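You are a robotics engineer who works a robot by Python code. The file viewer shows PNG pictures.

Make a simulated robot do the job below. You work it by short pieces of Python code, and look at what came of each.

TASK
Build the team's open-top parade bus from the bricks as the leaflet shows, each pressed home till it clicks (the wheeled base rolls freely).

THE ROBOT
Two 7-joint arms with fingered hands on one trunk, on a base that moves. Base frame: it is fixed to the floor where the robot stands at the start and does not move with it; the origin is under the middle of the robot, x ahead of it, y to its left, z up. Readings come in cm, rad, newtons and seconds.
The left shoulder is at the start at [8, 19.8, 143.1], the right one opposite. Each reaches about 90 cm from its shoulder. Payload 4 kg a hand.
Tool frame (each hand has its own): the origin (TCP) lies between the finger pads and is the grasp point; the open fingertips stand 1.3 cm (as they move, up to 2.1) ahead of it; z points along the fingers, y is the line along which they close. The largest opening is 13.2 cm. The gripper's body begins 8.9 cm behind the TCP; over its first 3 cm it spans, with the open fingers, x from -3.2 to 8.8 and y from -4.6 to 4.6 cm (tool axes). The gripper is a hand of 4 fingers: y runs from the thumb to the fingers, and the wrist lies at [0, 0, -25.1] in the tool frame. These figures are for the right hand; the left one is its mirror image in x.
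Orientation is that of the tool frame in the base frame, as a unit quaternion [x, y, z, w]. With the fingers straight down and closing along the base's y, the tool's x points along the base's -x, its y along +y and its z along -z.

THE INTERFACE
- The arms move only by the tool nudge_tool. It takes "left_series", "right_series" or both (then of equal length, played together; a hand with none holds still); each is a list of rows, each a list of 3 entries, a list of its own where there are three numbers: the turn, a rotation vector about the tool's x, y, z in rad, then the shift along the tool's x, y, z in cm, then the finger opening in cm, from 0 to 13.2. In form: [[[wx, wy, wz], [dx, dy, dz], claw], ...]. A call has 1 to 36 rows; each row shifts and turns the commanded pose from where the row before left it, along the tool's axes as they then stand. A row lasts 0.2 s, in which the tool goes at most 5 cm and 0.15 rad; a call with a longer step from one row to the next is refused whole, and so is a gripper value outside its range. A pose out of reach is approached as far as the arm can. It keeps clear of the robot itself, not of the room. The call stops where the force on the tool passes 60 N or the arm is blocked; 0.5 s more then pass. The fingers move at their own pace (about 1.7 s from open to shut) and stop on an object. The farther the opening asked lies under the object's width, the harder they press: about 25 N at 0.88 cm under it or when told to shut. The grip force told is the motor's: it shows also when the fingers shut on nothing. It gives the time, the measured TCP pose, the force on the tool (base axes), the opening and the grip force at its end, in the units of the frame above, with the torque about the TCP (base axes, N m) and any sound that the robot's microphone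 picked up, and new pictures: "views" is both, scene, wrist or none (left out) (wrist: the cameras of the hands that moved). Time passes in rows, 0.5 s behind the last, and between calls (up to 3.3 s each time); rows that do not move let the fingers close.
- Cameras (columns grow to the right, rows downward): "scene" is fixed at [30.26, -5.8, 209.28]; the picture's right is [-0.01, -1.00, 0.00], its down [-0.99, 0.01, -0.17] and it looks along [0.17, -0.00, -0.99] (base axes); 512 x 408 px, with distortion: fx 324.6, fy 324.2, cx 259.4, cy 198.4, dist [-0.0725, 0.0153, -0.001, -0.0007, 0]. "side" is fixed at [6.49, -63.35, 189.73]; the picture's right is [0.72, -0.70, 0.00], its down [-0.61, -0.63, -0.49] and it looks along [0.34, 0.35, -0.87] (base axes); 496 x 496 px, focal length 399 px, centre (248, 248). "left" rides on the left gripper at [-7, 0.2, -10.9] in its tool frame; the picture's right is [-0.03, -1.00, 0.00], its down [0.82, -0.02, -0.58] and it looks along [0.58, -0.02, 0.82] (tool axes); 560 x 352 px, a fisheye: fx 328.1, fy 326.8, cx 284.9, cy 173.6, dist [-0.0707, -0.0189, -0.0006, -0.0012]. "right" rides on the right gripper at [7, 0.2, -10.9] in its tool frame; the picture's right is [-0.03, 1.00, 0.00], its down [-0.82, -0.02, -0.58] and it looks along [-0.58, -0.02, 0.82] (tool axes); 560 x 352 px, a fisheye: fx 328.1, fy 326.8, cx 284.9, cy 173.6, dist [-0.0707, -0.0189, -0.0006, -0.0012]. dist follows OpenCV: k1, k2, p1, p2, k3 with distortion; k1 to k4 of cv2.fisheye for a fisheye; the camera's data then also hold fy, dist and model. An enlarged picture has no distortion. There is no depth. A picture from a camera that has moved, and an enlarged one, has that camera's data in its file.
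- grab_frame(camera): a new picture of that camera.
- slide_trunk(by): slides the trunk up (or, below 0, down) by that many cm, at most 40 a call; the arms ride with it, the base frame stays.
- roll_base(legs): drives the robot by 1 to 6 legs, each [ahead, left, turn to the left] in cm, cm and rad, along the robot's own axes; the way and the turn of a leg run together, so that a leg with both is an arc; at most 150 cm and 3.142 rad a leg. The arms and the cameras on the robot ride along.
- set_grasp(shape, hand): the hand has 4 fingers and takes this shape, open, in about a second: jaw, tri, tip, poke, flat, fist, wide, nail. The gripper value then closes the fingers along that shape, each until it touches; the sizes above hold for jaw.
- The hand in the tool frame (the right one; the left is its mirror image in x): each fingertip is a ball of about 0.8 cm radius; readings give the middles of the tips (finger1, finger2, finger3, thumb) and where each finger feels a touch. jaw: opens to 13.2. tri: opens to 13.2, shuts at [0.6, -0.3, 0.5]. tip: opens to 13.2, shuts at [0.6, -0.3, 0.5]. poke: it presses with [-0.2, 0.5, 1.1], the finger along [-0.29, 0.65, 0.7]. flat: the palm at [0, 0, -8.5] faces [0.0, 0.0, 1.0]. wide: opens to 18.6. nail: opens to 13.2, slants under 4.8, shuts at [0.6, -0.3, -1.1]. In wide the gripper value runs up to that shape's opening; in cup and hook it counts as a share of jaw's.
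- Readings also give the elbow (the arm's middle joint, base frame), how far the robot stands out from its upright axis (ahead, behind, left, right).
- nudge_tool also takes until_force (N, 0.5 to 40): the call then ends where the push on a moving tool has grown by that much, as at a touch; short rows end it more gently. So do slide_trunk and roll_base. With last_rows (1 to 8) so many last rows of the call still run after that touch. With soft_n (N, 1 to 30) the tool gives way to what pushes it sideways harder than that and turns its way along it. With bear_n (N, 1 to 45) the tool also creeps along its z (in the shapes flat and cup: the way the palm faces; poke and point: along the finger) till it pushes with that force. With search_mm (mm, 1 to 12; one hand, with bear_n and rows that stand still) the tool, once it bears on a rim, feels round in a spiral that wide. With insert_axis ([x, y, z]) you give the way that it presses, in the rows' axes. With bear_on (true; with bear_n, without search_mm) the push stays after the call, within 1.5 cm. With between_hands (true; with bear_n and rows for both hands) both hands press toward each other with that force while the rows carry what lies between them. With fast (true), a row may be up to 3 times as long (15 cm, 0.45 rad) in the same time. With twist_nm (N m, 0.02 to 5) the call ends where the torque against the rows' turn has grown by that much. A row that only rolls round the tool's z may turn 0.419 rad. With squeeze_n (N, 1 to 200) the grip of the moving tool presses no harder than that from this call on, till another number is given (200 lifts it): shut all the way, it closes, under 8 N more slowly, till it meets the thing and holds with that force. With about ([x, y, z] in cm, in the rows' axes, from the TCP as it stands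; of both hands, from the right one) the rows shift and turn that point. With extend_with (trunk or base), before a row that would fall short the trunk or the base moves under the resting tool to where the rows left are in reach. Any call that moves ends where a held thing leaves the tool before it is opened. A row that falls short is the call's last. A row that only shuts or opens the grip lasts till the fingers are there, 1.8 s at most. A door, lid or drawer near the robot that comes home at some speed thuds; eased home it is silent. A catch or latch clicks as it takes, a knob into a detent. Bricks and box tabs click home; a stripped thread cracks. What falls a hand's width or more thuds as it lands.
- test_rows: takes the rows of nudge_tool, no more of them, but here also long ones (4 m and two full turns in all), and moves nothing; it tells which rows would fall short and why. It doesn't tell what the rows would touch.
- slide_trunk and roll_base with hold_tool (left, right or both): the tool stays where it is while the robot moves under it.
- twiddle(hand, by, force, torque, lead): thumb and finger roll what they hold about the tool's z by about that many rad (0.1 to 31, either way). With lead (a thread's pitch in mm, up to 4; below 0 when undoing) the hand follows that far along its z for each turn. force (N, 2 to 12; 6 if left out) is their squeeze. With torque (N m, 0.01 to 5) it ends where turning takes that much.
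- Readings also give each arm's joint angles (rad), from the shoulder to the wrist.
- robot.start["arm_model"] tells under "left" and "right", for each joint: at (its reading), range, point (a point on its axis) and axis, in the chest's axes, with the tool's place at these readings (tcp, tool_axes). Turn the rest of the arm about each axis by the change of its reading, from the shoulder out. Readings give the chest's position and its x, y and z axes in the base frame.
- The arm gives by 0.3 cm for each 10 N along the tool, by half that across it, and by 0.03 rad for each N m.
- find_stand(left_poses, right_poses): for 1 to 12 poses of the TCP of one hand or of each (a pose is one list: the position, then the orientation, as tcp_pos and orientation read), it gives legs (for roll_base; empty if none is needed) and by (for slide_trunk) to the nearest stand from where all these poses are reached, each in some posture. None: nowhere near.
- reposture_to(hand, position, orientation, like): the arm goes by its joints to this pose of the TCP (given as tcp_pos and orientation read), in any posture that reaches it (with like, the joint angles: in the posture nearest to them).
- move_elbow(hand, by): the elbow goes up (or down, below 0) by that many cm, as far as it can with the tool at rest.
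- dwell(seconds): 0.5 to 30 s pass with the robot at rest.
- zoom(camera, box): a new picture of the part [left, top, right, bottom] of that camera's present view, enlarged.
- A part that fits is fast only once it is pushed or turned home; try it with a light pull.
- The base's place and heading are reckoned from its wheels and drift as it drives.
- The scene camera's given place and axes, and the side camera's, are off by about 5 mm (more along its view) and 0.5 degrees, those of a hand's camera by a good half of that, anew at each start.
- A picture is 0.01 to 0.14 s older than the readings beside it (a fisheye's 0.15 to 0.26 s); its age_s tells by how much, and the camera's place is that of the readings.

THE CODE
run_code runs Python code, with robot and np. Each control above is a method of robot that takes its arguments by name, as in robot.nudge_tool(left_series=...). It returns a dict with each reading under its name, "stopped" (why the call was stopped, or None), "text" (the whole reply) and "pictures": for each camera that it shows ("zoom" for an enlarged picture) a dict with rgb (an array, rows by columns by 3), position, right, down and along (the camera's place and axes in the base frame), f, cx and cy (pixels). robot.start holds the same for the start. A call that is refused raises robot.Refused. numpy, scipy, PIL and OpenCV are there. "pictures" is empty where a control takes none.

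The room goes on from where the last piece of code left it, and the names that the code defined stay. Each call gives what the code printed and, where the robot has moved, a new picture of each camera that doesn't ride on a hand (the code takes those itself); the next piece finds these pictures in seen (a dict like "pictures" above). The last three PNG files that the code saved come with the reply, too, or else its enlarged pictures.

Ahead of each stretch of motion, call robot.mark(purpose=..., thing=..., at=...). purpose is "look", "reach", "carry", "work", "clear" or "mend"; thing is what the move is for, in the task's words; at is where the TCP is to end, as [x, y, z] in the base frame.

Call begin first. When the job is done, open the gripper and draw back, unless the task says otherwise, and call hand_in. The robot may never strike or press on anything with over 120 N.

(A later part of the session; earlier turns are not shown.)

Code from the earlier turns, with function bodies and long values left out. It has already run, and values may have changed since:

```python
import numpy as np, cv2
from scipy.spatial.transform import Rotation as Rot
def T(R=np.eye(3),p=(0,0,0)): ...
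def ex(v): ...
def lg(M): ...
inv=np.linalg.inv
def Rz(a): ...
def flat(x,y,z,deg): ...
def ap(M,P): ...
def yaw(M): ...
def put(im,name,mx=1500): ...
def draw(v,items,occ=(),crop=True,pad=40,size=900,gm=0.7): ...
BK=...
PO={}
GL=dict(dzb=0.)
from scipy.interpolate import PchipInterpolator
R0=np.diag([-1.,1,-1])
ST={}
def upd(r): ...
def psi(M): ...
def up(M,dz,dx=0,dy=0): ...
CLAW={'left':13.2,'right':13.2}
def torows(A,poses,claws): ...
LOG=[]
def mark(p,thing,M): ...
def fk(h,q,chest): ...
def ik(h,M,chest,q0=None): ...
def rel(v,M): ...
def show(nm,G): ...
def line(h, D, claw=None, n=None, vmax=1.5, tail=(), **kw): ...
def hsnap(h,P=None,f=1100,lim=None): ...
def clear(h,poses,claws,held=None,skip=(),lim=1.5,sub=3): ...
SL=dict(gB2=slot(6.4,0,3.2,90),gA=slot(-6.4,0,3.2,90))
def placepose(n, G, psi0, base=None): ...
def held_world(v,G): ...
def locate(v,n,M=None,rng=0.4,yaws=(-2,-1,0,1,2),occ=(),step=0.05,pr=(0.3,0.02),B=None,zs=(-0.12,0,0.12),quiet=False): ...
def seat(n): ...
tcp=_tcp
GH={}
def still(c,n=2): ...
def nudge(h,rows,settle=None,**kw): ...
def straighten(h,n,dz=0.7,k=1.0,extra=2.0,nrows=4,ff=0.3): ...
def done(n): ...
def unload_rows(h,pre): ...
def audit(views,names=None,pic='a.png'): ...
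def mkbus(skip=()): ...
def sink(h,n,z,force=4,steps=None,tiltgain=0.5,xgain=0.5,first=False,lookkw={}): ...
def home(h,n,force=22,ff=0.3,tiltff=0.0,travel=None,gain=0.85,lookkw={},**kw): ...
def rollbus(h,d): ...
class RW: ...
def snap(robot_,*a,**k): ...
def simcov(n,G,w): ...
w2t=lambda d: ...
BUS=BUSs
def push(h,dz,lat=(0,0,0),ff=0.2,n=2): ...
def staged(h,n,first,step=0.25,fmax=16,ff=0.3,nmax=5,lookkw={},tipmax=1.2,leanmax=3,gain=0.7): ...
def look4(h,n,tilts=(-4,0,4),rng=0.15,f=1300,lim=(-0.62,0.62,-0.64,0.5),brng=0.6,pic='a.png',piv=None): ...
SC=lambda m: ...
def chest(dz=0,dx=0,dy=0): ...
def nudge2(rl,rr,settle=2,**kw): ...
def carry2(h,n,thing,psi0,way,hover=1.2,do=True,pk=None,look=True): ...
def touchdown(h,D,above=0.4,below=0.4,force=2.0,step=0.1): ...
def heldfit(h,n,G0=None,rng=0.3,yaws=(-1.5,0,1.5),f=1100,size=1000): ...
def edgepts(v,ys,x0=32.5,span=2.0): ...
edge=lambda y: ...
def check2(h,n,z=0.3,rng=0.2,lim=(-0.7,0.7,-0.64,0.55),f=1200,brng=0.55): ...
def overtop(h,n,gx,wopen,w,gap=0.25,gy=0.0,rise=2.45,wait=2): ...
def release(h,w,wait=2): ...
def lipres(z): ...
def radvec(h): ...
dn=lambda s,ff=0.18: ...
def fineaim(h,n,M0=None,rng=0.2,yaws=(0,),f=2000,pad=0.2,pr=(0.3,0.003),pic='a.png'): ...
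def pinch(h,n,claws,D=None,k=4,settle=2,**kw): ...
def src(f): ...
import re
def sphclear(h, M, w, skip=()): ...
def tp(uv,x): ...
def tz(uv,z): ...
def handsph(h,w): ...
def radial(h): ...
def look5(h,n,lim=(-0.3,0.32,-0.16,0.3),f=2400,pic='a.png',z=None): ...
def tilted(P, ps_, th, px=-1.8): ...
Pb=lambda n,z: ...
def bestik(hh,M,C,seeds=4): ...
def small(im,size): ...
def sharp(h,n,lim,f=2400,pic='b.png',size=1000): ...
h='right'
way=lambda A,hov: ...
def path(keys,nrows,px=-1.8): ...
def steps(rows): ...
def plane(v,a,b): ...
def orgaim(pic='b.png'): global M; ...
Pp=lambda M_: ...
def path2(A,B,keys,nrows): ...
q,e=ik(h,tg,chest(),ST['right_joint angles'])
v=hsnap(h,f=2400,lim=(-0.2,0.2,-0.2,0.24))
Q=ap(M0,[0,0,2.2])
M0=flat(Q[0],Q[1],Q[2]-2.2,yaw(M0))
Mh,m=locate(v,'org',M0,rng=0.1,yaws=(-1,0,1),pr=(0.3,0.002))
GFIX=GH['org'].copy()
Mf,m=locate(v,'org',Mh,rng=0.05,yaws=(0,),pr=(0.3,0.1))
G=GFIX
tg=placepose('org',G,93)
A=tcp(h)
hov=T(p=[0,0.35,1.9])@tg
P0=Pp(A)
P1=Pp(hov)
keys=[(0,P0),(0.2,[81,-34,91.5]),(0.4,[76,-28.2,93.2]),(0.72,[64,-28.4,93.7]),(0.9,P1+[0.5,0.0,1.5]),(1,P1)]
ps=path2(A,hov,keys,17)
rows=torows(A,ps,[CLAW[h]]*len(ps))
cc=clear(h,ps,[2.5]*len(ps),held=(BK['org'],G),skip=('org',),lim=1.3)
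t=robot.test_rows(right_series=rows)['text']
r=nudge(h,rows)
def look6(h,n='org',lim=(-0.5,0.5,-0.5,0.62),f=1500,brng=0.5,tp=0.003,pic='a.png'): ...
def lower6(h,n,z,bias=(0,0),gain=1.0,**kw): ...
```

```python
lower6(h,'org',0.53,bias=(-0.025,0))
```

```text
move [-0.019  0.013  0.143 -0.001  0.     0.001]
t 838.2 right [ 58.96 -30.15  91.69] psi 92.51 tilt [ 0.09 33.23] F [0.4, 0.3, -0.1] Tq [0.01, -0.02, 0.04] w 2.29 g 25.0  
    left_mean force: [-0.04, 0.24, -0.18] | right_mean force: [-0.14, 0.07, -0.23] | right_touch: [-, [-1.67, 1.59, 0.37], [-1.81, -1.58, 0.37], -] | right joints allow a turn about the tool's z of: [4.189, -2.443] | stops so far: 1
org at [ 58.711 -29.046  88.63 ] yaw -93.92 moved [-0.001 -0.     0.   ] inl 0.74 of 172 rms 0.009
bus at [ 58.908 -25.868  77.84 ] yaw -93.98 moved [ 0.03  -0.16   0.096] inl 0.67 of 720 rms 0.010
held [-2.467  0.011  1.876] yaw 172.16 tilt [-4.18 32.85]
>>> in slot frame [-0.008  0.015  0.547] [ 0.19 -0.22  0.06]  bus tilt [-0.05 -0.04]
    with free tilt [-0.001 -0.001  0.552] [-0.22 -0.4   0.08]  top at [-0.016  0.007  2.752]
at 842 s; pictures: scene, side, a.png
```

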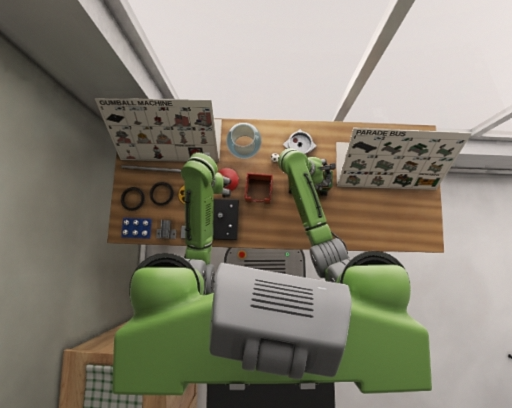

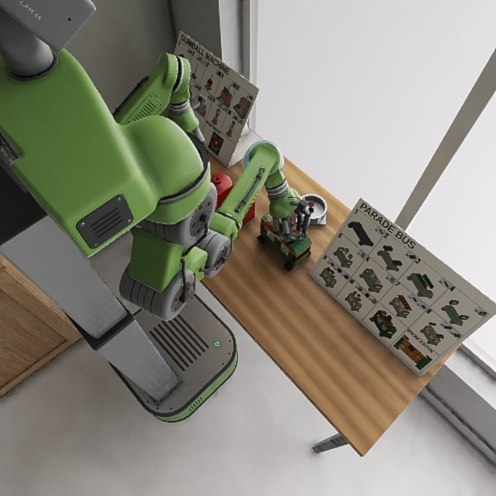

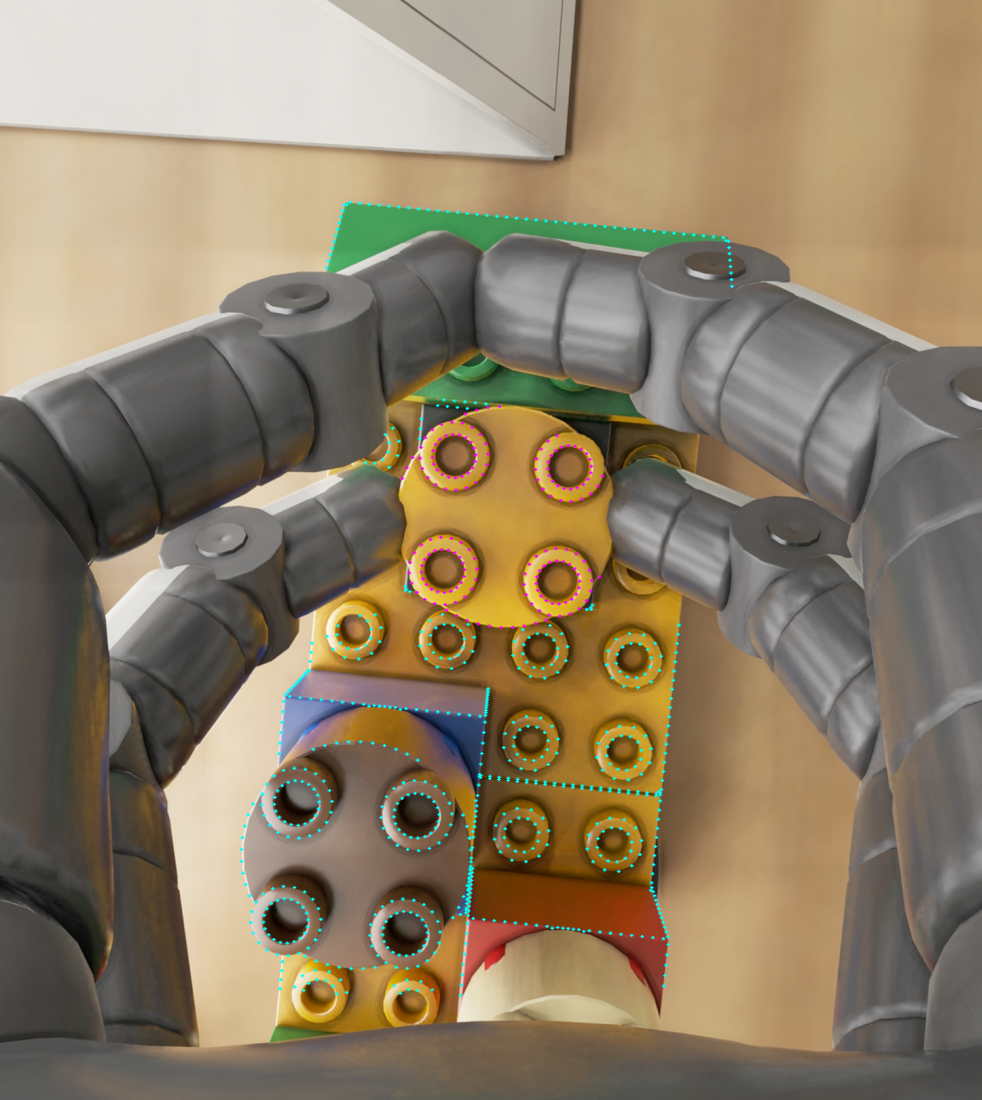

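```python
mark('work','orange round brick',up(tcp(h),-0.55))
for i,(dz,ff) in enumerate(((0.55,0.05),(0.35,0.15),(0.35,0.15),(0.3,0.12),(0.25,0.1))):
    r,ck,F=push(h,dz,ff=ff,n=3 if i==0 else 2); look6(h,tp=0.03,brng=0.6); E=GL['E']
    if ck or F>16 or r['stopped'] or np.hypot(*E[:2])>0.13 or np.abs(np.degrees(E[3:5])).max()>4.5: break
print('CLICK' if ck else 'no click',F)
```

```text
t 843.8 right [ 58.87 -29.9   91.39] psi 92.52 tilt [ 0.34 33.29] F [-0.4, 0.0, 5.0] Tq [0.07, 0.04, -0.02] w 2.3 g 24.8  
    left_mean force: [0.28, 0.41, -0.1] | right_mean force: [-0.4, -0.07, 5.35] | right_touch: [-, [-1.8, 1.58, 0.37], [-1.86, -1.6, 0.39], -] | right joints allow a turn about the tool's z of: [4.014, -2.618] | stops so far: 1
org at [ 58.789 -28.979  88.398] yaw -93.98 moved [-0.027  0.006  0.057] inl 0.74 of 171 rms 0.009
bus at [ 59.026 -25.778  77.898] yaw -94.13 moved [ 0.148 -0.071  0.154] inl 0.67 of 704 rms 0.010
held [-2.442  0.037  1.824] yaw 172.26 tilt [-4.6  32.86]
>>> in slot frame [ 0.023 -0.005  0.256] [-0.31 -0.11  0.15]  bus tilt [ 0.   -0.07]
    with free tilt [ 0.022 -0.008  0.256] [-0.39 -0.07  0.14]  top at [0.019 0.007 2.456]
t 850.4 right [ 58.84 -30.03  91.13] psi 92.30 tilt [ 0.48 33.21] F [0.1, 0.0, 8.8] Tq [0.12, 0.04, -0.01] w 2.31 g 24.6  
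    left_mean force: [-0.25, -0.2, 0.53] | right_mean force: [0.49, -0.31, 9.1] | right_touch: [-, [-1.76, 1.53, 0.39], [-1.8, -1.55, 0.36], -] | right joints allow a turn about the tool's z of: [4.014, -2.618] | stops so far: 1
org at [ 58.843 -28.85   88.301] yaw -93.90 moved [ 0.012 -0.019  0.05 ] inl 0.74 of 173 rms 0.009
bus at [ 59.072 -25.635  77.914] yaw -94.00 moved [0.194 0.073 0.17 ] inl 0.68 of 701 rms 0.009
held [-2.399  0.025  1.793] yaw 172.37 tilt [-4.28 31.65]
>>> in slot frame [ 0.02  -0.014  0.148] [ 0.23 -1.26  0.11]  bus tilt [-0.05  0.02]
    with free tilt [ 0.03  -0.017  0.156] [ 0.15 -1.48  0.12]  top at [-0.027 -0.023  2.355]
t 857.1 right [ 58.94 -29.94  90.92] psi 92.25 tilt [ 0.66 33.22] F [1.9, -0.5, 11.4] Tq [0.17, -0.02, 0.03] w 2.32 g 24.5  
    left_mean force: [0.21, 0.18, -0.22] | right_mean force: [1.38, -0.24, 11.45] | right_touch: [-, [-1.79, 1.41, 0.36], [-1.71, -1.59, 0.34], -] | right joints allow a turn about the tool's z of: [4.014, -2.618] | heard: click | stops so far: 1
org at [ 58.782 -28.913  88.091] yaw -93.83 moved [0.007 0.018 0.049] inl 0.75 of 174 rms 0.009
bus at [ 59.024 -25.703  77.855] yaw -93.96 moved [0.146 0.004 0.112] inl 0.67 of 685 rms 0.010
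held [-2.387  0.017  1.742] yaw 172.24 tilt [-5.13 32.16]
>>> in slot frame [ 0.031 -0.014 -0.008] [-0.45 -0.64  0.13]  bus tilt [ 0.03 -0.07]
    with free tilt [ 0.029 -0.022 -0.008] [-0.65 -0.59  0.13]  top at [0.006 0.003 2.192]
CLICK 11.45
at 861 s; pictures: scene, side, a.png
```

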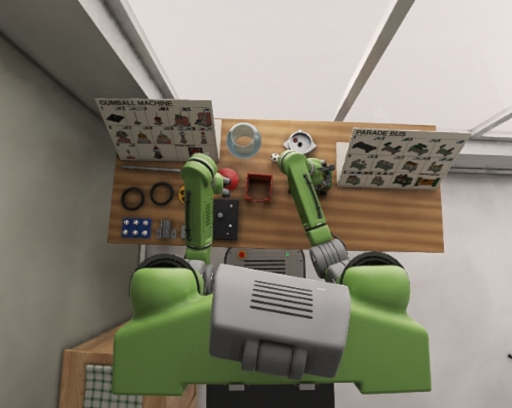

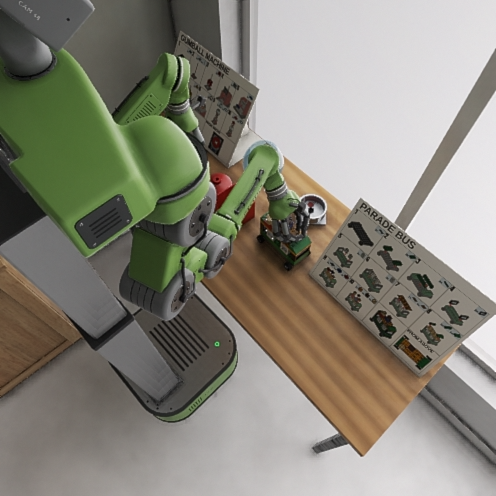

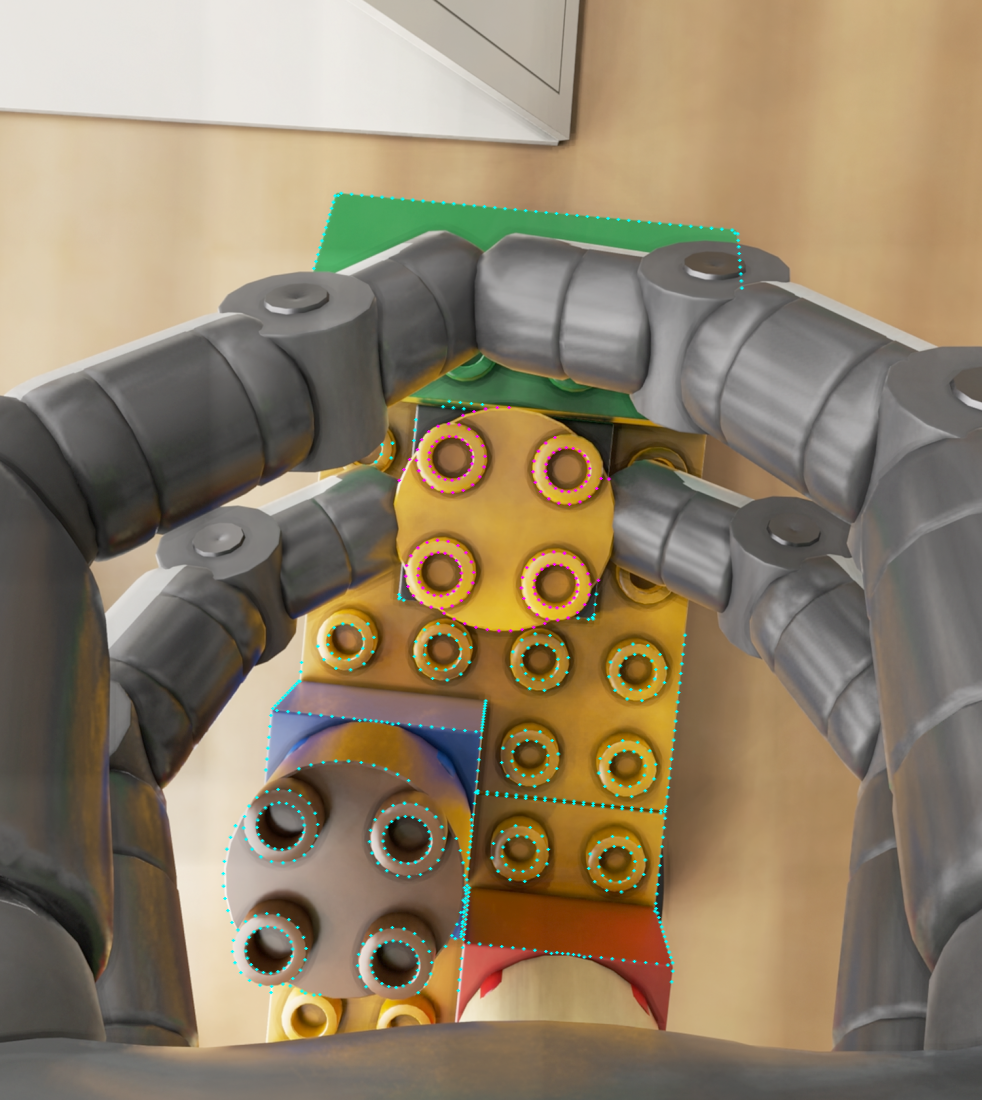

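```python
done('org')
for i,l in enumerate(LOG):
    m_=re.search(r'heard: (.*)',l)
    if m_:
        g=lambda k:(re.search(k+r': (.*)',l) or [0,''])[1]
        print(i,g('^t'),m_[1],'R',g('right_tcp_pos'),g('right_contact_force'),'L',g('left_tcp_pos'))
print([n for n,_ in BUS])
```

```text
10 38.7 click R [60.28, -31.69, 84.73] [-4.7, 0.2, 10.5] L [53.97, 0.33, 100.04]
27 95.3 click R [59.82, -20.46, 84.89] [-3.2, -0.3, 23.0] L [53.81, 0.41, 100.01]
34 113.0 click R [62.56, -26.4, 83.02] [3.0, 0.5, 11.6] L [53.94, 0.52, 99.99]
36 119.2 pop R [39.04, -66.6, 82.69] [-0.2, 0.3, 0.4] L [53.86, 0.27, 100.01]
41 132.1 click R [57.64, -26.41, 83.15] [0.9, -0.1, 2.1] L [53.96, 0.3, 99.96]
45 140.8 click R [62.55, -26.32, 83.25] [0.0, 0.0, 3.2] L [53.89, 0.32, 99.98]
54 155.1 click R [59.36, -19.56, 86.87] [-0.3, -0.7, 11.7] L [53.86, 0.43, 99.91]
80 201.4 click R [61.4, -25.33, 87.25] [-0.3, -0.5, 7.4] L [53.9, 0.42, 100.01]
86 247.9 click R [61.22, -28.35, 86.98] [0.3, 0.0, 6.2] L [53.85, 0.27, 99.98]
92 269.4 click R [56.39, -28.17, 86.83] [-0.7, -0.1, 6.2] L [53.86, 0.27, 99.98]
98 283.4 click R [56.6, -25.47, 86.89] [-0.6, -0.1, 7.3] L [57.96, 48.28, 103.93]
125 347.4 click R [59.39, -23.83, 89.62] [0.8, -0.4, 3.0] L [58.04, 48.33, 104.01]
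142 393.7 click R [58.79, -31.22, 89.15] [1.5, 0.5, 23.4] L [57.8, 48.39, 104.14]
147 406.3 click R [59.73, -18.63, 89.41] [-1.2, 0.5, 10.7] L [57.9, 48.25, 103.99]
161 432.0 click R [58.46, -33.77, 89.81] [-0.4, -0.5, 22.6] L [57.89, 48.28, 103.97]
168 446.7 click R [57.68, -22.86, 89.61] [0.6, 0.0, 12.7] L [57.85, 48.24, 104.03]
192 565.9 click R [59.14, -27.32, 88.38] [-1.1, -0.1, 5.5] L [58.05, 48.23, 103.89]
206 644.1 click R [50.72, -39.22, 83.4] [-0.2, -0.9, 1.0] L [62.4, -24.46, 89.45]
215 663.6 click R [60.86, -24.33, 91.28] [0.6, 0.0, 12.5] L [52.02, 10.09, 98.1]
228 772.4 click R [56.11, -20.67, 91.28] [2.1, 0.1, 14.4] L [52.13, 9.98, 103.09]
243 857.1 click R [58.94, -29.94, 90.92] [1.9, -0.5, 11.4] L [52.05, 10.0, 101.86]
['base', 'gB2', 'gA', 'lB', 'lA', 'kA', 'kB', 'w2', 'w3', 'w4', 'w1', 'p44', 'p46', 'g14', 'slope', 'red', 'blk', 'blue', 'brn', 'tan', 'org']
at 861 s; pictures: none, as the robot has not moved
```

```python
for i in list(range(55,76))+list(range(138,144))+list(range(150,163)):
    l=LOG[i]; g=lambda k:(re.search(k+r': (.*)',l) or [0,''])[1]
    st=re.search(r'\n(stopped.*)',l)
    print(i,g('^t'),g('right_tcp_pos'),'F',g('right_contact_force'),'mean',g('right_mean force'),'w',g('right_gripper_width'),'g',g('right_grasp_force'),g('heard'),(st[1][:60] if st else ''))
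```

```text
55 156.8 [59.39, -18.46, 86.92] F [0.7, 0.0, 2.0] mean [0.64, -0.15, 2.98] w 1.12 g 21.0  
56 158.1 [59.16, -18.48, 86.76] F [0.9, 0.6, 0.7] mean  w 2.61 g 0.1  
57 162.6 [44.19, -31.85, 84.41] F [0.2, 0.5, 0.5] mean [-0.06, 0.0, -0.23] w 2.79 g 0.1  
58 165.3 [44.57, -31.8, 81.75] F [-1.1, 0.0, -0.2] mean [-0.07, -0.06, 0.1] w 1.14 g 22.4  
59 169.7 [60.32, -32.92, 88.14] F [-0.2, -0.7, 0.4] mean [0.32, 0.01, -0.08] w 1.15 g 21.5  
60 171.1 [60.29, -32.66, 87.35] F [0.5, 0.6, -0.2] mean [-0.09, 0.13, 0.21] w 1.15 g 21.4  
61 171.8 [60.29, -32.71, 87.35] F [0.6, 0.7, -0.2] mean [0.15, -0.33, -0.27] w 1.15 g 21.8  
62 174.1 [59.81, -32.88, 85.67] F [0.9, -0.4, 0.0] mean  w 0.75 g 9.6  
63 176.3 [58.62, -33.93, 86.07] F [-0.3, -0.5, 0.5] mean [-0.27, 0.37, 0.08] w 0.74 g 8.7  
64 177.4 [58.71, -33.9, 85.92] F [0.0, -0.4, -0.8] mean [0.3, -0.05, -0.01] w 0.66 g 7.7  
65 178.5 [58.83, -33.74, 85.52] F [-0.3, -0.1, 5.3] mean  w 0.77 g 11.1  
66 179.2 [58.78, -33.7, 85.38] F [-2.2, 0.1, 8.6] mean  w 0.69 g 9.5  
67 179.9 [58.69, -33.71, 85.14] F [-0.2, 0.1, 10.0] mean  w 0.79 g 10.5  
68 180.6 [58.69, -33.74, 85.12] F [0.8, 0.0, 13.5] mean  w 0.75 g 10.6  
69 181.3 [58.7, -33.77, 85.15] F [0.5, 0.0, 17.1] mean  w 0.79 g 11.1  
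70 182.9 [58.76, -33.68, 85.05] F [0.6, 0.3, 4.6] mean  w 0.81 g 11.9  
71 184.7 [58.76, -33.71, 85.01] F [0.9, 0.8, 13.8] mean [0.94, -0.29, 13.47] w 0.81 g 12.4  
72 186.7 [58.53, -33.93, 85.33] F [0.1, -0.1, -0.2] mean [-0.06, 0.36, 0.17] w 3.0 g 0.1  
73 190.0 [43.53, -40.04, 84.29] F [-0.5, 0.0, 0.1] mean [0.03, 0.26, 0.1] w 2.89 g 0.0  
74 192.8 [43.25, -39.85, 82.16] F [-0.2, 0.1, -0.8] mean [0.06, 0.09, 0.13] w 0.92 g 12.4  
75 196.0 [61.46, -25.37, 88.41] F [-0.6, -0.8, 0.5] mean [0.14, 0.39, -0.12] w 0.91 g 11.6  
138 382.0 [58.66, -32.89, 88.09] F [-3.7, 0.1, 5.0] mean [-2.72, 0.35, 5.33] w 4.64 g 0.1  
139 385.4 [58.63, -32.93, 88.1] F [-0.5, -0.2, -0.2] mean [-0.47, 0.27, 0.02] w 7.23 g 0.1  
140 388.7 [58.65, -31.31, 90.01] F [1.5, 0.0, 0.5] mean [0.26, 0.11, -0.16] w 3.05 g 0.1  
141 391.5 [58.91, -31.2, 89.69] F [0.8, 0.5, 4.6] mean  w 3.05 g 0.0  stopped in row 11 (right hand): the force on the tool change
142 393.7 [58.79, -31.22, 89.15] F [1.5, 0.5, 23.4] mean [1.41, 0.07, 22.26] w 2.81 g 0.0 click 
143 397.0 [36.59, -43.26, 83.18] F [-0.8, 0.2, 0.8] mean [-0.09, -0.36, -0.02] w 3.05 g 0.1  
150 414.2 [46.45, -23.98, 79.73] F [0.0, 0.4, -0.1] mean [-0.12, -0.02, -0.16] w 4.83 g 17.7  
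151 418.7 [58.72, -34.21, 90.56] F [0.1, 0.0, 0.2] mean [0.29, 0.0, 0.05] w 4.8 g 16.4  
152 419.7 [58.7, -34.08, 89.8] F [-0.3, -0.6, 1.0] mean [0.15, 0.33, 0.11] w 4.82 g 16.7  
153 421.3 [58.61, -34.04, 89.58] F [1.1, 0.6, 10.5] mean [0.74, 0.24, 11.66] w 4.76 g 17.0  
154 422.6 [58.59, -33.9, 89.31] F [0.0, -0.6, 17.1] mean [0.98, 0.06, 16.98] w 4.8 g 16.2  
155 423.9 [58.63, -33.86, 88.52] F [3.3, -1.1, 8.4] mean [2.78, -0.3, 10.07] w 4.83 g 18.5  
156 425.8 [58.62, -34.0, 88.52] F [0.3, 0.1, 0.9] mean [0.28, -0.02, -0.01] w 6.98 g 0.1  
157 427.1 [58.65, -33.85, 90.39] F [0.4, 0.0, 0.1] mean [0.2, 0.3, 0.04] w 6.99 g 0.0  
158 429.4 [58.55, -33.97, 90.31] F [0.2, -0.5, 11.5] mean [-0.28, 0.09, 11.55] w 4.74 g 17.5  
159 430.0 [58.5, -33.98, 90.27] F [0.2, 0.1, 10.3] mean [1.05, -0.11, 10.8] w 4.61 g 24.9  
160 431.1 [58.6, -33.94, 89.98] F [-2.5, 0.0, 22.1] mean [-1.64, 0.02, 21.81] w 4.61 g 24.6  
161 432.0 [58.46, -33.77, 89.81] F [-0.4, -0.5, 22.6] mean [-0.5, 0.16, 22.61] w 4.61 g 25.0 click 
162 433.9 [58.66, -33.89, 89.6] F [0.1, 0.3, -0.6] mean [0.05, -0.24, -0.31] w 6.94 g 0.0
at 861 s; pictures: none, as the robot has not moved
```

```python
A=tcp(h); mark('clear','orange round brick',T(p=[55,-43,97]))
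upv=[float(x) for x in A[:3,:3].T@np.array([0,0.03,0.18])]
r=nudge(h,unload_rows(h,None)+[[[0,0,0],upv,CLAW[h]],[[0,0,0],[0,0,0],3.7]]+still(3.7,2),settle=0); print(r[h+'_fingertips']); assert not r['stopped']
print(clear(h,[tcp(h),up(tcp(h),5.3)],[3.7]*2,lim=0.8))
r=robot.slide_trunk(by=5.3); upd(r); LOG.append(r['text']); print(r['stopped'],r['right_tcp_pos'],r['left_tcp_pos'],r['chest position'],r.get('heard'))
A=tcp(h); B=T(Rz(np.radians(88))@R0,[55.5,-43.5,96.5]); P0=Pp(A); P1=Pp(B)
ps=path2(A,B,[(0,P0),(0.5,(P0+P1)/2+[0.3,0,0.6]),(1,P1)],9); cl=list(np.linspace(3.7,9,9)); rows=torows(A,ps,cl); print(steps(rows),clear(h,ps,cl,lim=3))
print(robot.test_rows(right_series=rows)['text'][:200])
q,e=ik(h,B,chest(),ST['right_joint angles']); print(q.round(2),e,fk(h,q,chest())[1].round(1))
```

```text
t 863.2 right [ 58.87 -30.17  91.07] psi 92.60 tilt [ 0.06 33.36] F [-0.3, 0.0, 1.1] Tq [0.0, 0.03, -0.01] w 3.58 g 0.1  
    left_mean force: [-0.08, 0.12, 0.43] | right_mean force: [-0.13, -0.24, 0.26] | right joints allow a turn about the tool's z of: [4.014, -2.618] | stops so far: 1
[[1.79, 2.66, 0.54], [-1.79, 2.56, 0.47], [-1.82, -2.66, 0.44], [1.73, -2.63, 0.56]]
{'bus:org': (0.22, 0, 11), 'bus:slope': (0.37, 0, 11), 'bus:org^': (0.53, 0, 11), 'bus:slope^': (0.66, 0, 11)}
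None [58.91, -30.11, 96.22] [52.05, 9.93, 107.04] [16.16, -7.73, 142.86] None
(np.float64(0.09068853848994367), np.float64(1.9468790520990717)) {}
every row is in reach
right fingertips at the last pose, as now bent (base frame): [[52.7, -45.2, 96.0], [53.0, -41.6, 96.0], [58.3, -41.8, 96.0], [58.0, -45.4, 96.0]]
[ 0.47 -0.61  1.4   0.96  2.38  2.18 -1.2 ] 2.6982040609555856e-05 [[ 23.9 -27.3 152.9]
 [ 23.9 -27.3 142.9]
 [ 15.3 -23.  129.1]
 [ 28.2 -29.5 119.8]
 [ 37.3 -34.2 118. ]
 [ 55.5 -43.5 121.6]
 [ 55.5 -43.5 114.6]]
at 864 s; pictures: scene, side
```

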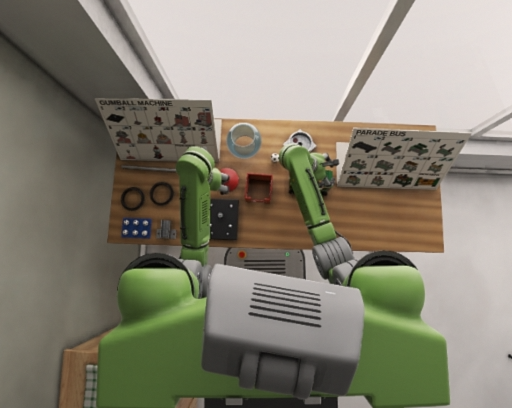

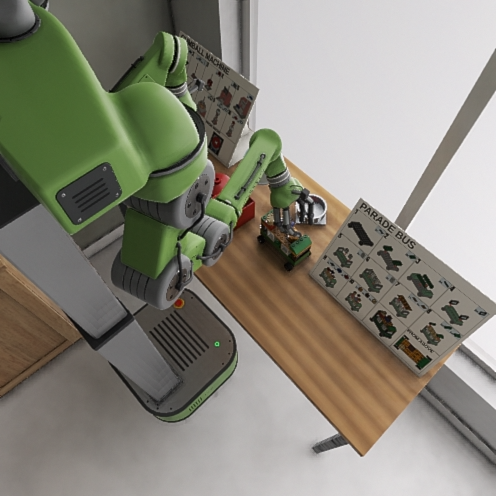

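```python
B=T(Rz(np.radians(88))@R0,[57.3,-44,95.8]); P1=Pp(B)
ps=path2(A,B,[(0,P0),(0.5,(P0+P1)/2+[0.3,0,0.8]),(1,P1)],10); cl=list(np.linspace(3.7,7.5,10)); rows=torows(A,ps,cl); cc=clear(h,ps,cl,lim=3); print(steps(rows),cc)
assert cc.get('leaflet',(9,))[0]>2.5
t=robot.test_rows(right_series=rows)['text']; assert t.startswith('every row'),t
mark('clear','parade bus',B); r=nudge(h,rows); print(r['stopped'],r.get('heard'))
v=hsnap(h,f=1900,lim=(-0.35,0.3,-0.2,0.55)); Mb,m=locate(v,'bus',PO['base'],rng=0.7,yaws=(-1,0,1))
put(small(v.img,1400),'a.png')
for n in ('gB2','kB','p46','slope','org','brn'):
    L=dict(BUS)[n]; occ=[(BK[k],Mb@Lk) for k,Lk in BUS if k!=n]
    Mh,m1=locate(v,n,Mb@L,rng=0.05,yaws=(0,),occ=occ,pr=(0.3,0.03),zs=(0,),quiet=True)
    if m1: E=lg(inv(Mb@L)@Mh); print(n,E[:3].round(3),np.degrees(E[3:]).round(2),m1['n'],m1['tot'])
put(draw(v,[(BK['bus'],Mb)],crop=False,size=1100),'b.png')
```

```text
(np.float64(0.08161968464094936), np.float64(1.782849355510371)) {'leaflet': (3.6, 9, 25)}
t 866.9 right [ 57.17 -44.02  95.76] psi 88.05 tilt [-0.16 -0.16] F [-0.1, -0.1, 0.3] Tq [-0.02, 0.01, 0.04] w 7.43 g 0.1  
    left_mean force: [0.23, -0.42, 0.07] | right_mean force: [-0.21, 0.07, -0.21] | right joints allow a turn about the tool's z of: [4.538, -1.92] | stops so far: 1
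None None
bus at [ 58.917 -25.792  77.773] yaw -94.00 moved [-0.107 -0.088  0.029] inl 0.64 of 1697 rms 0.010
gB2 NOT SEEN
kB NOT SEEN
p46 [-0.05  -0.001  0.037] [0.03 0.25 0.01] 187.39584193240955 250
slope [ 0.005 -0.016 -0.036] [ 0.79 -0.2   0.19] 211.06500364093483 302
org [-0.021  0.004 -0.02 ] [-0.01  0.01  0.2 ] 147.55064585025 194
brn [ 0.047 -0.013  0.029] [-0.2  -0.02  0.24] 134.04503535567454 193
at 867 s; pictures: scene, side, a.png, b.png
```

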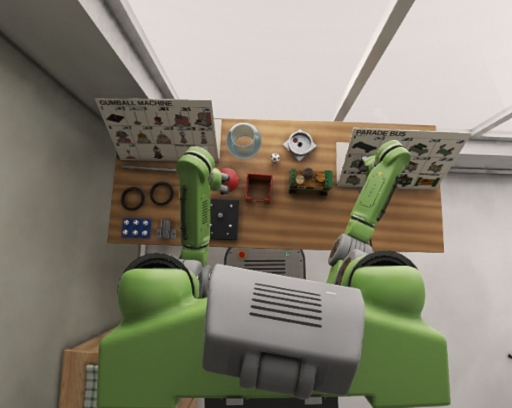

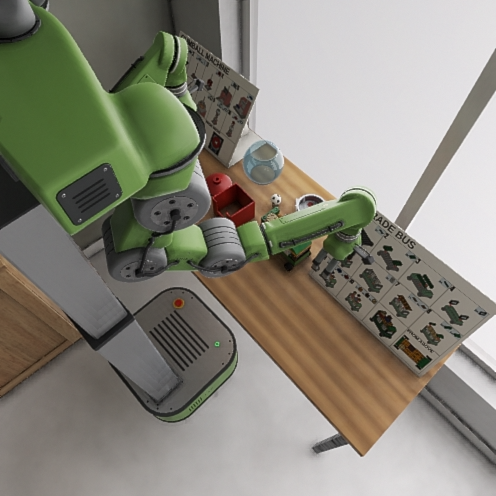

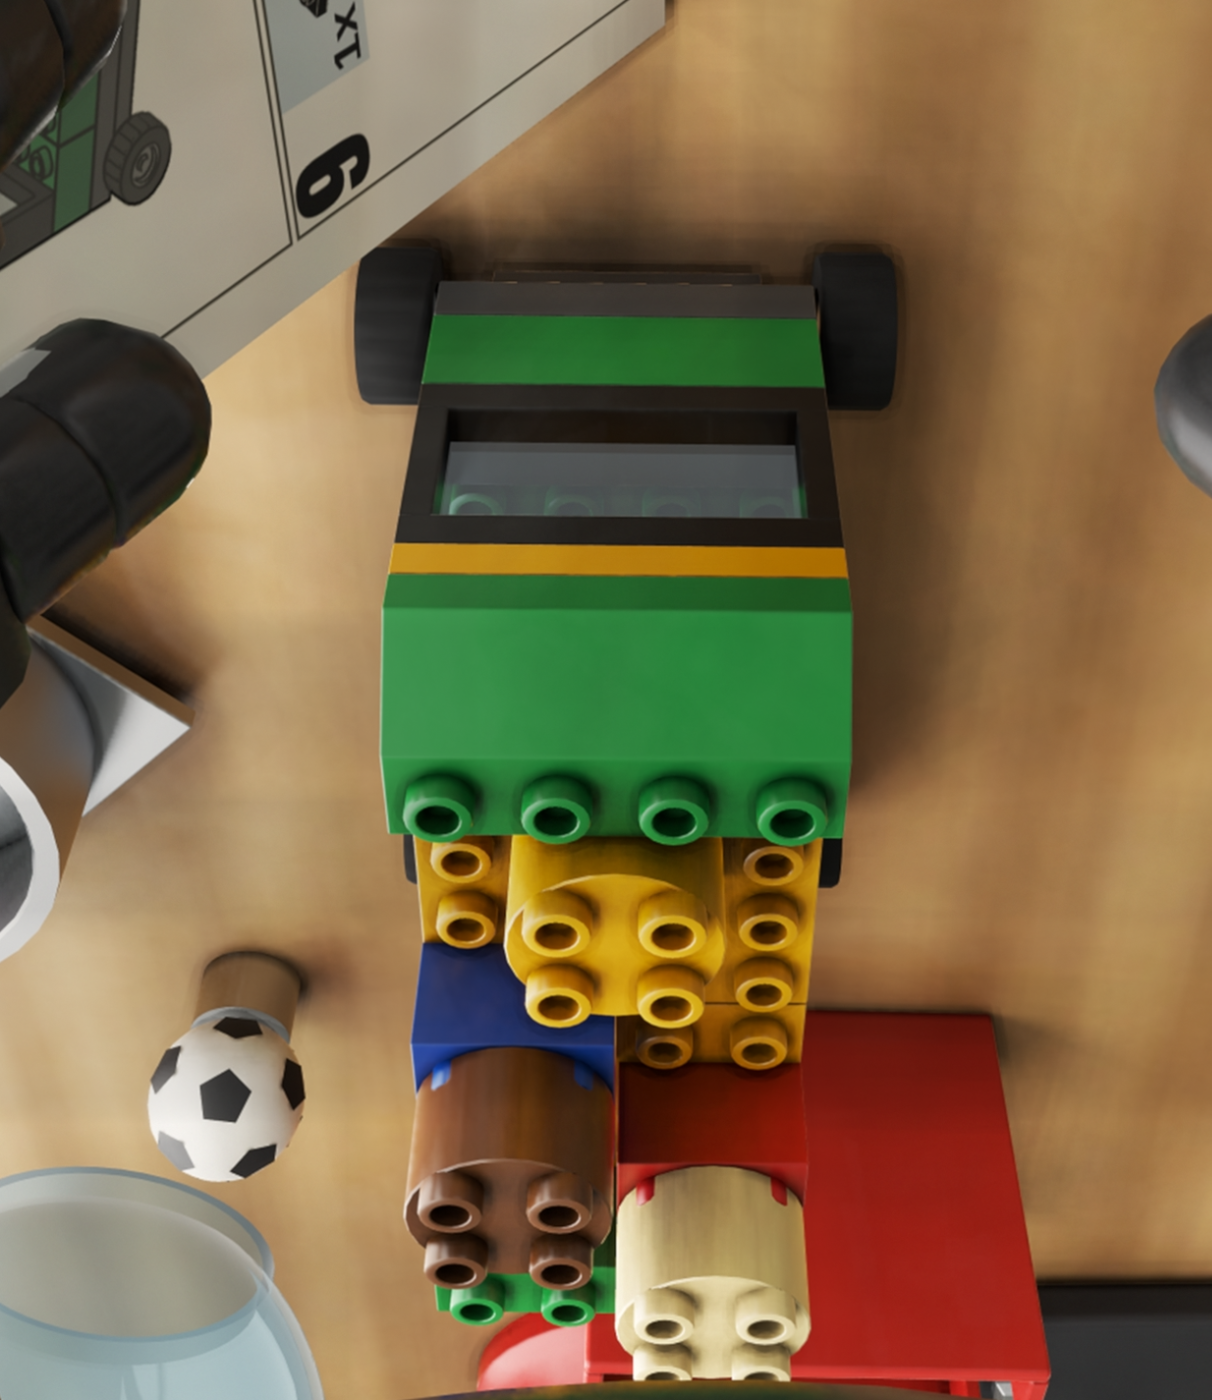

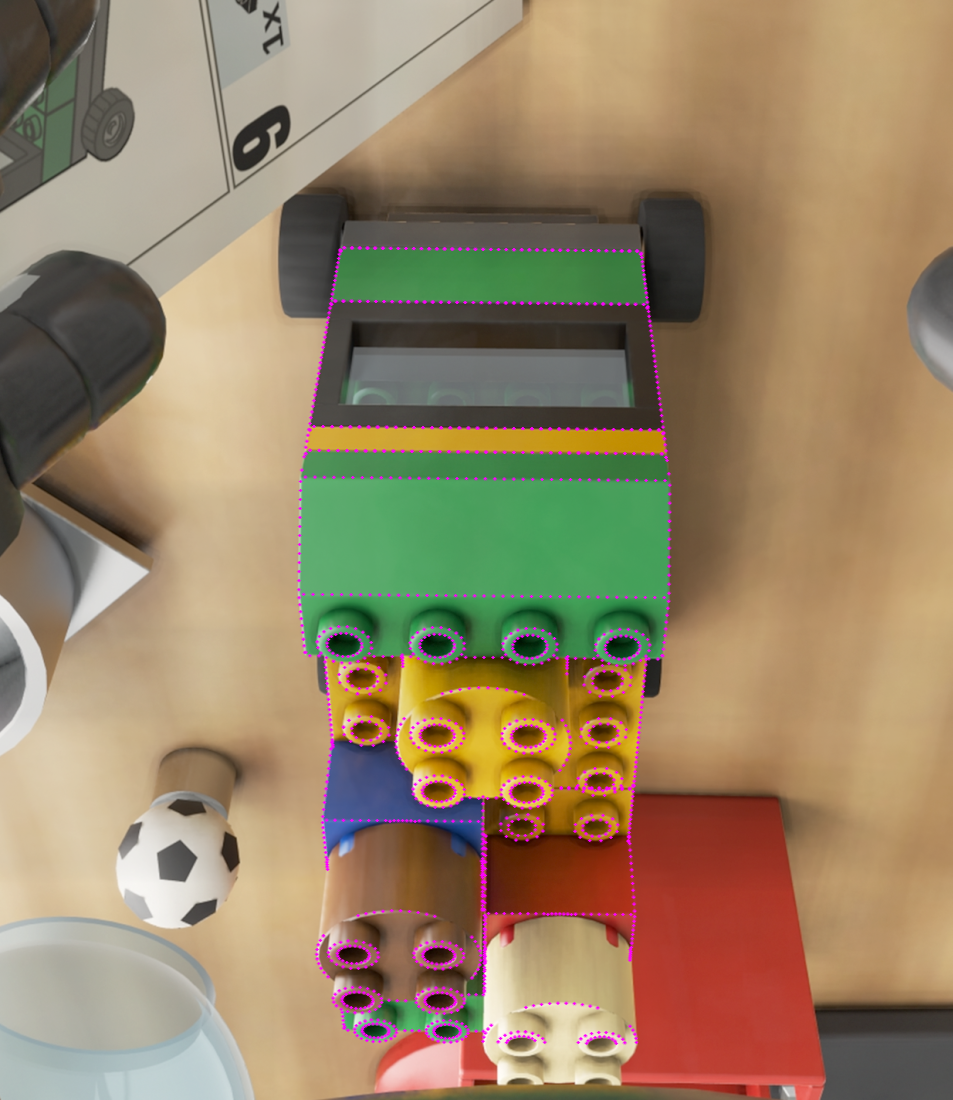

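```python
a=robot.zoom(camera='scene',box=[282,160,342,205])['pictures']['zoom']['rgb']
b=robot.zoom(camera='scene',box=[392,158,452,203])['pictures']['zoom']['rgb']
c=robot.zoom(camera='side',box=[362,302,442,378])['pictures']['zoom']['rgb']
rs=lambda im,hh:cv2.resize(np.asarray(im),(int(im.shape[1]*hh/im.shape[0]),hh),interpolation=cv2.INTER_CUBIC)
put(np.hstack([rs(a,450),rs(b,450),rs(c,450)]),'a.png')
s0=robot.start['pictures']['scene']['rgb']; s1=robot.grab_frame(camera='scene')['pictures']['scene']['rgb']
put(np.vstack([rs(s0[90:260,90:480],520),rs(s1[90:260,90:480],520)]),'b.png')
print(ST['right_gripper_width'],ST['left_gripper_width'],ST['right_tcp_pos'],ST['left_tcp_pos'])
```

```text
7.43 5.95 [57.17, -44.02, 95.76] [52.02, 9.88, 107.08]
at 867 s; pictures: a.png, b.png
```

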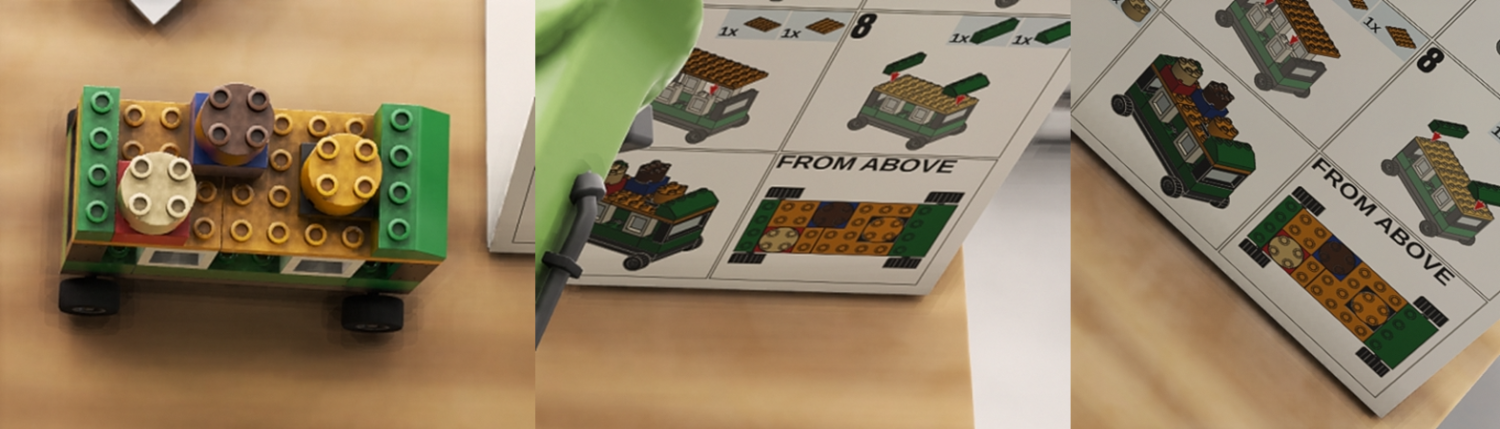

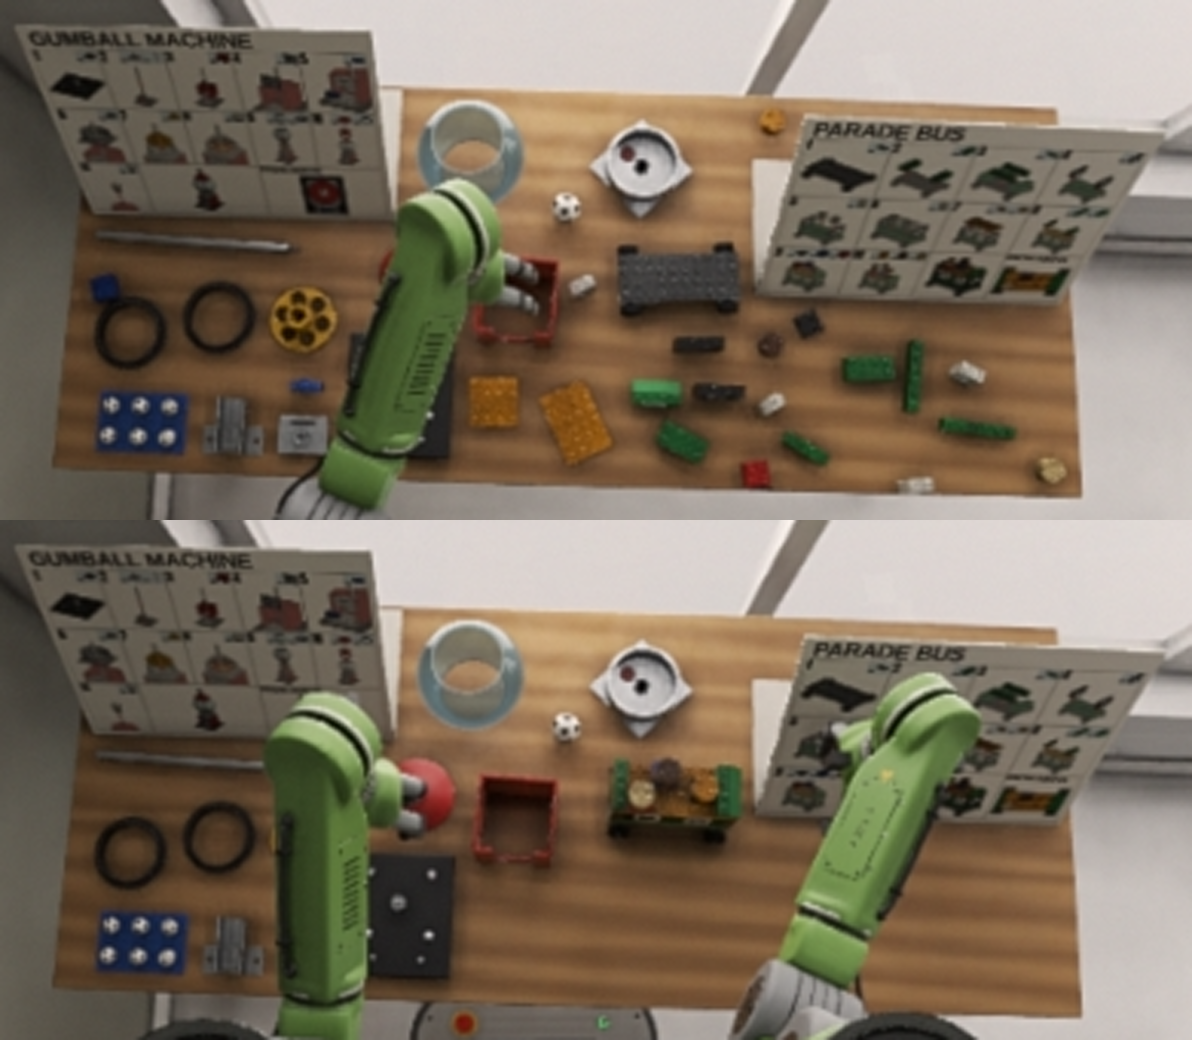

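Request:
hand_in()

```text
Handed in.
```

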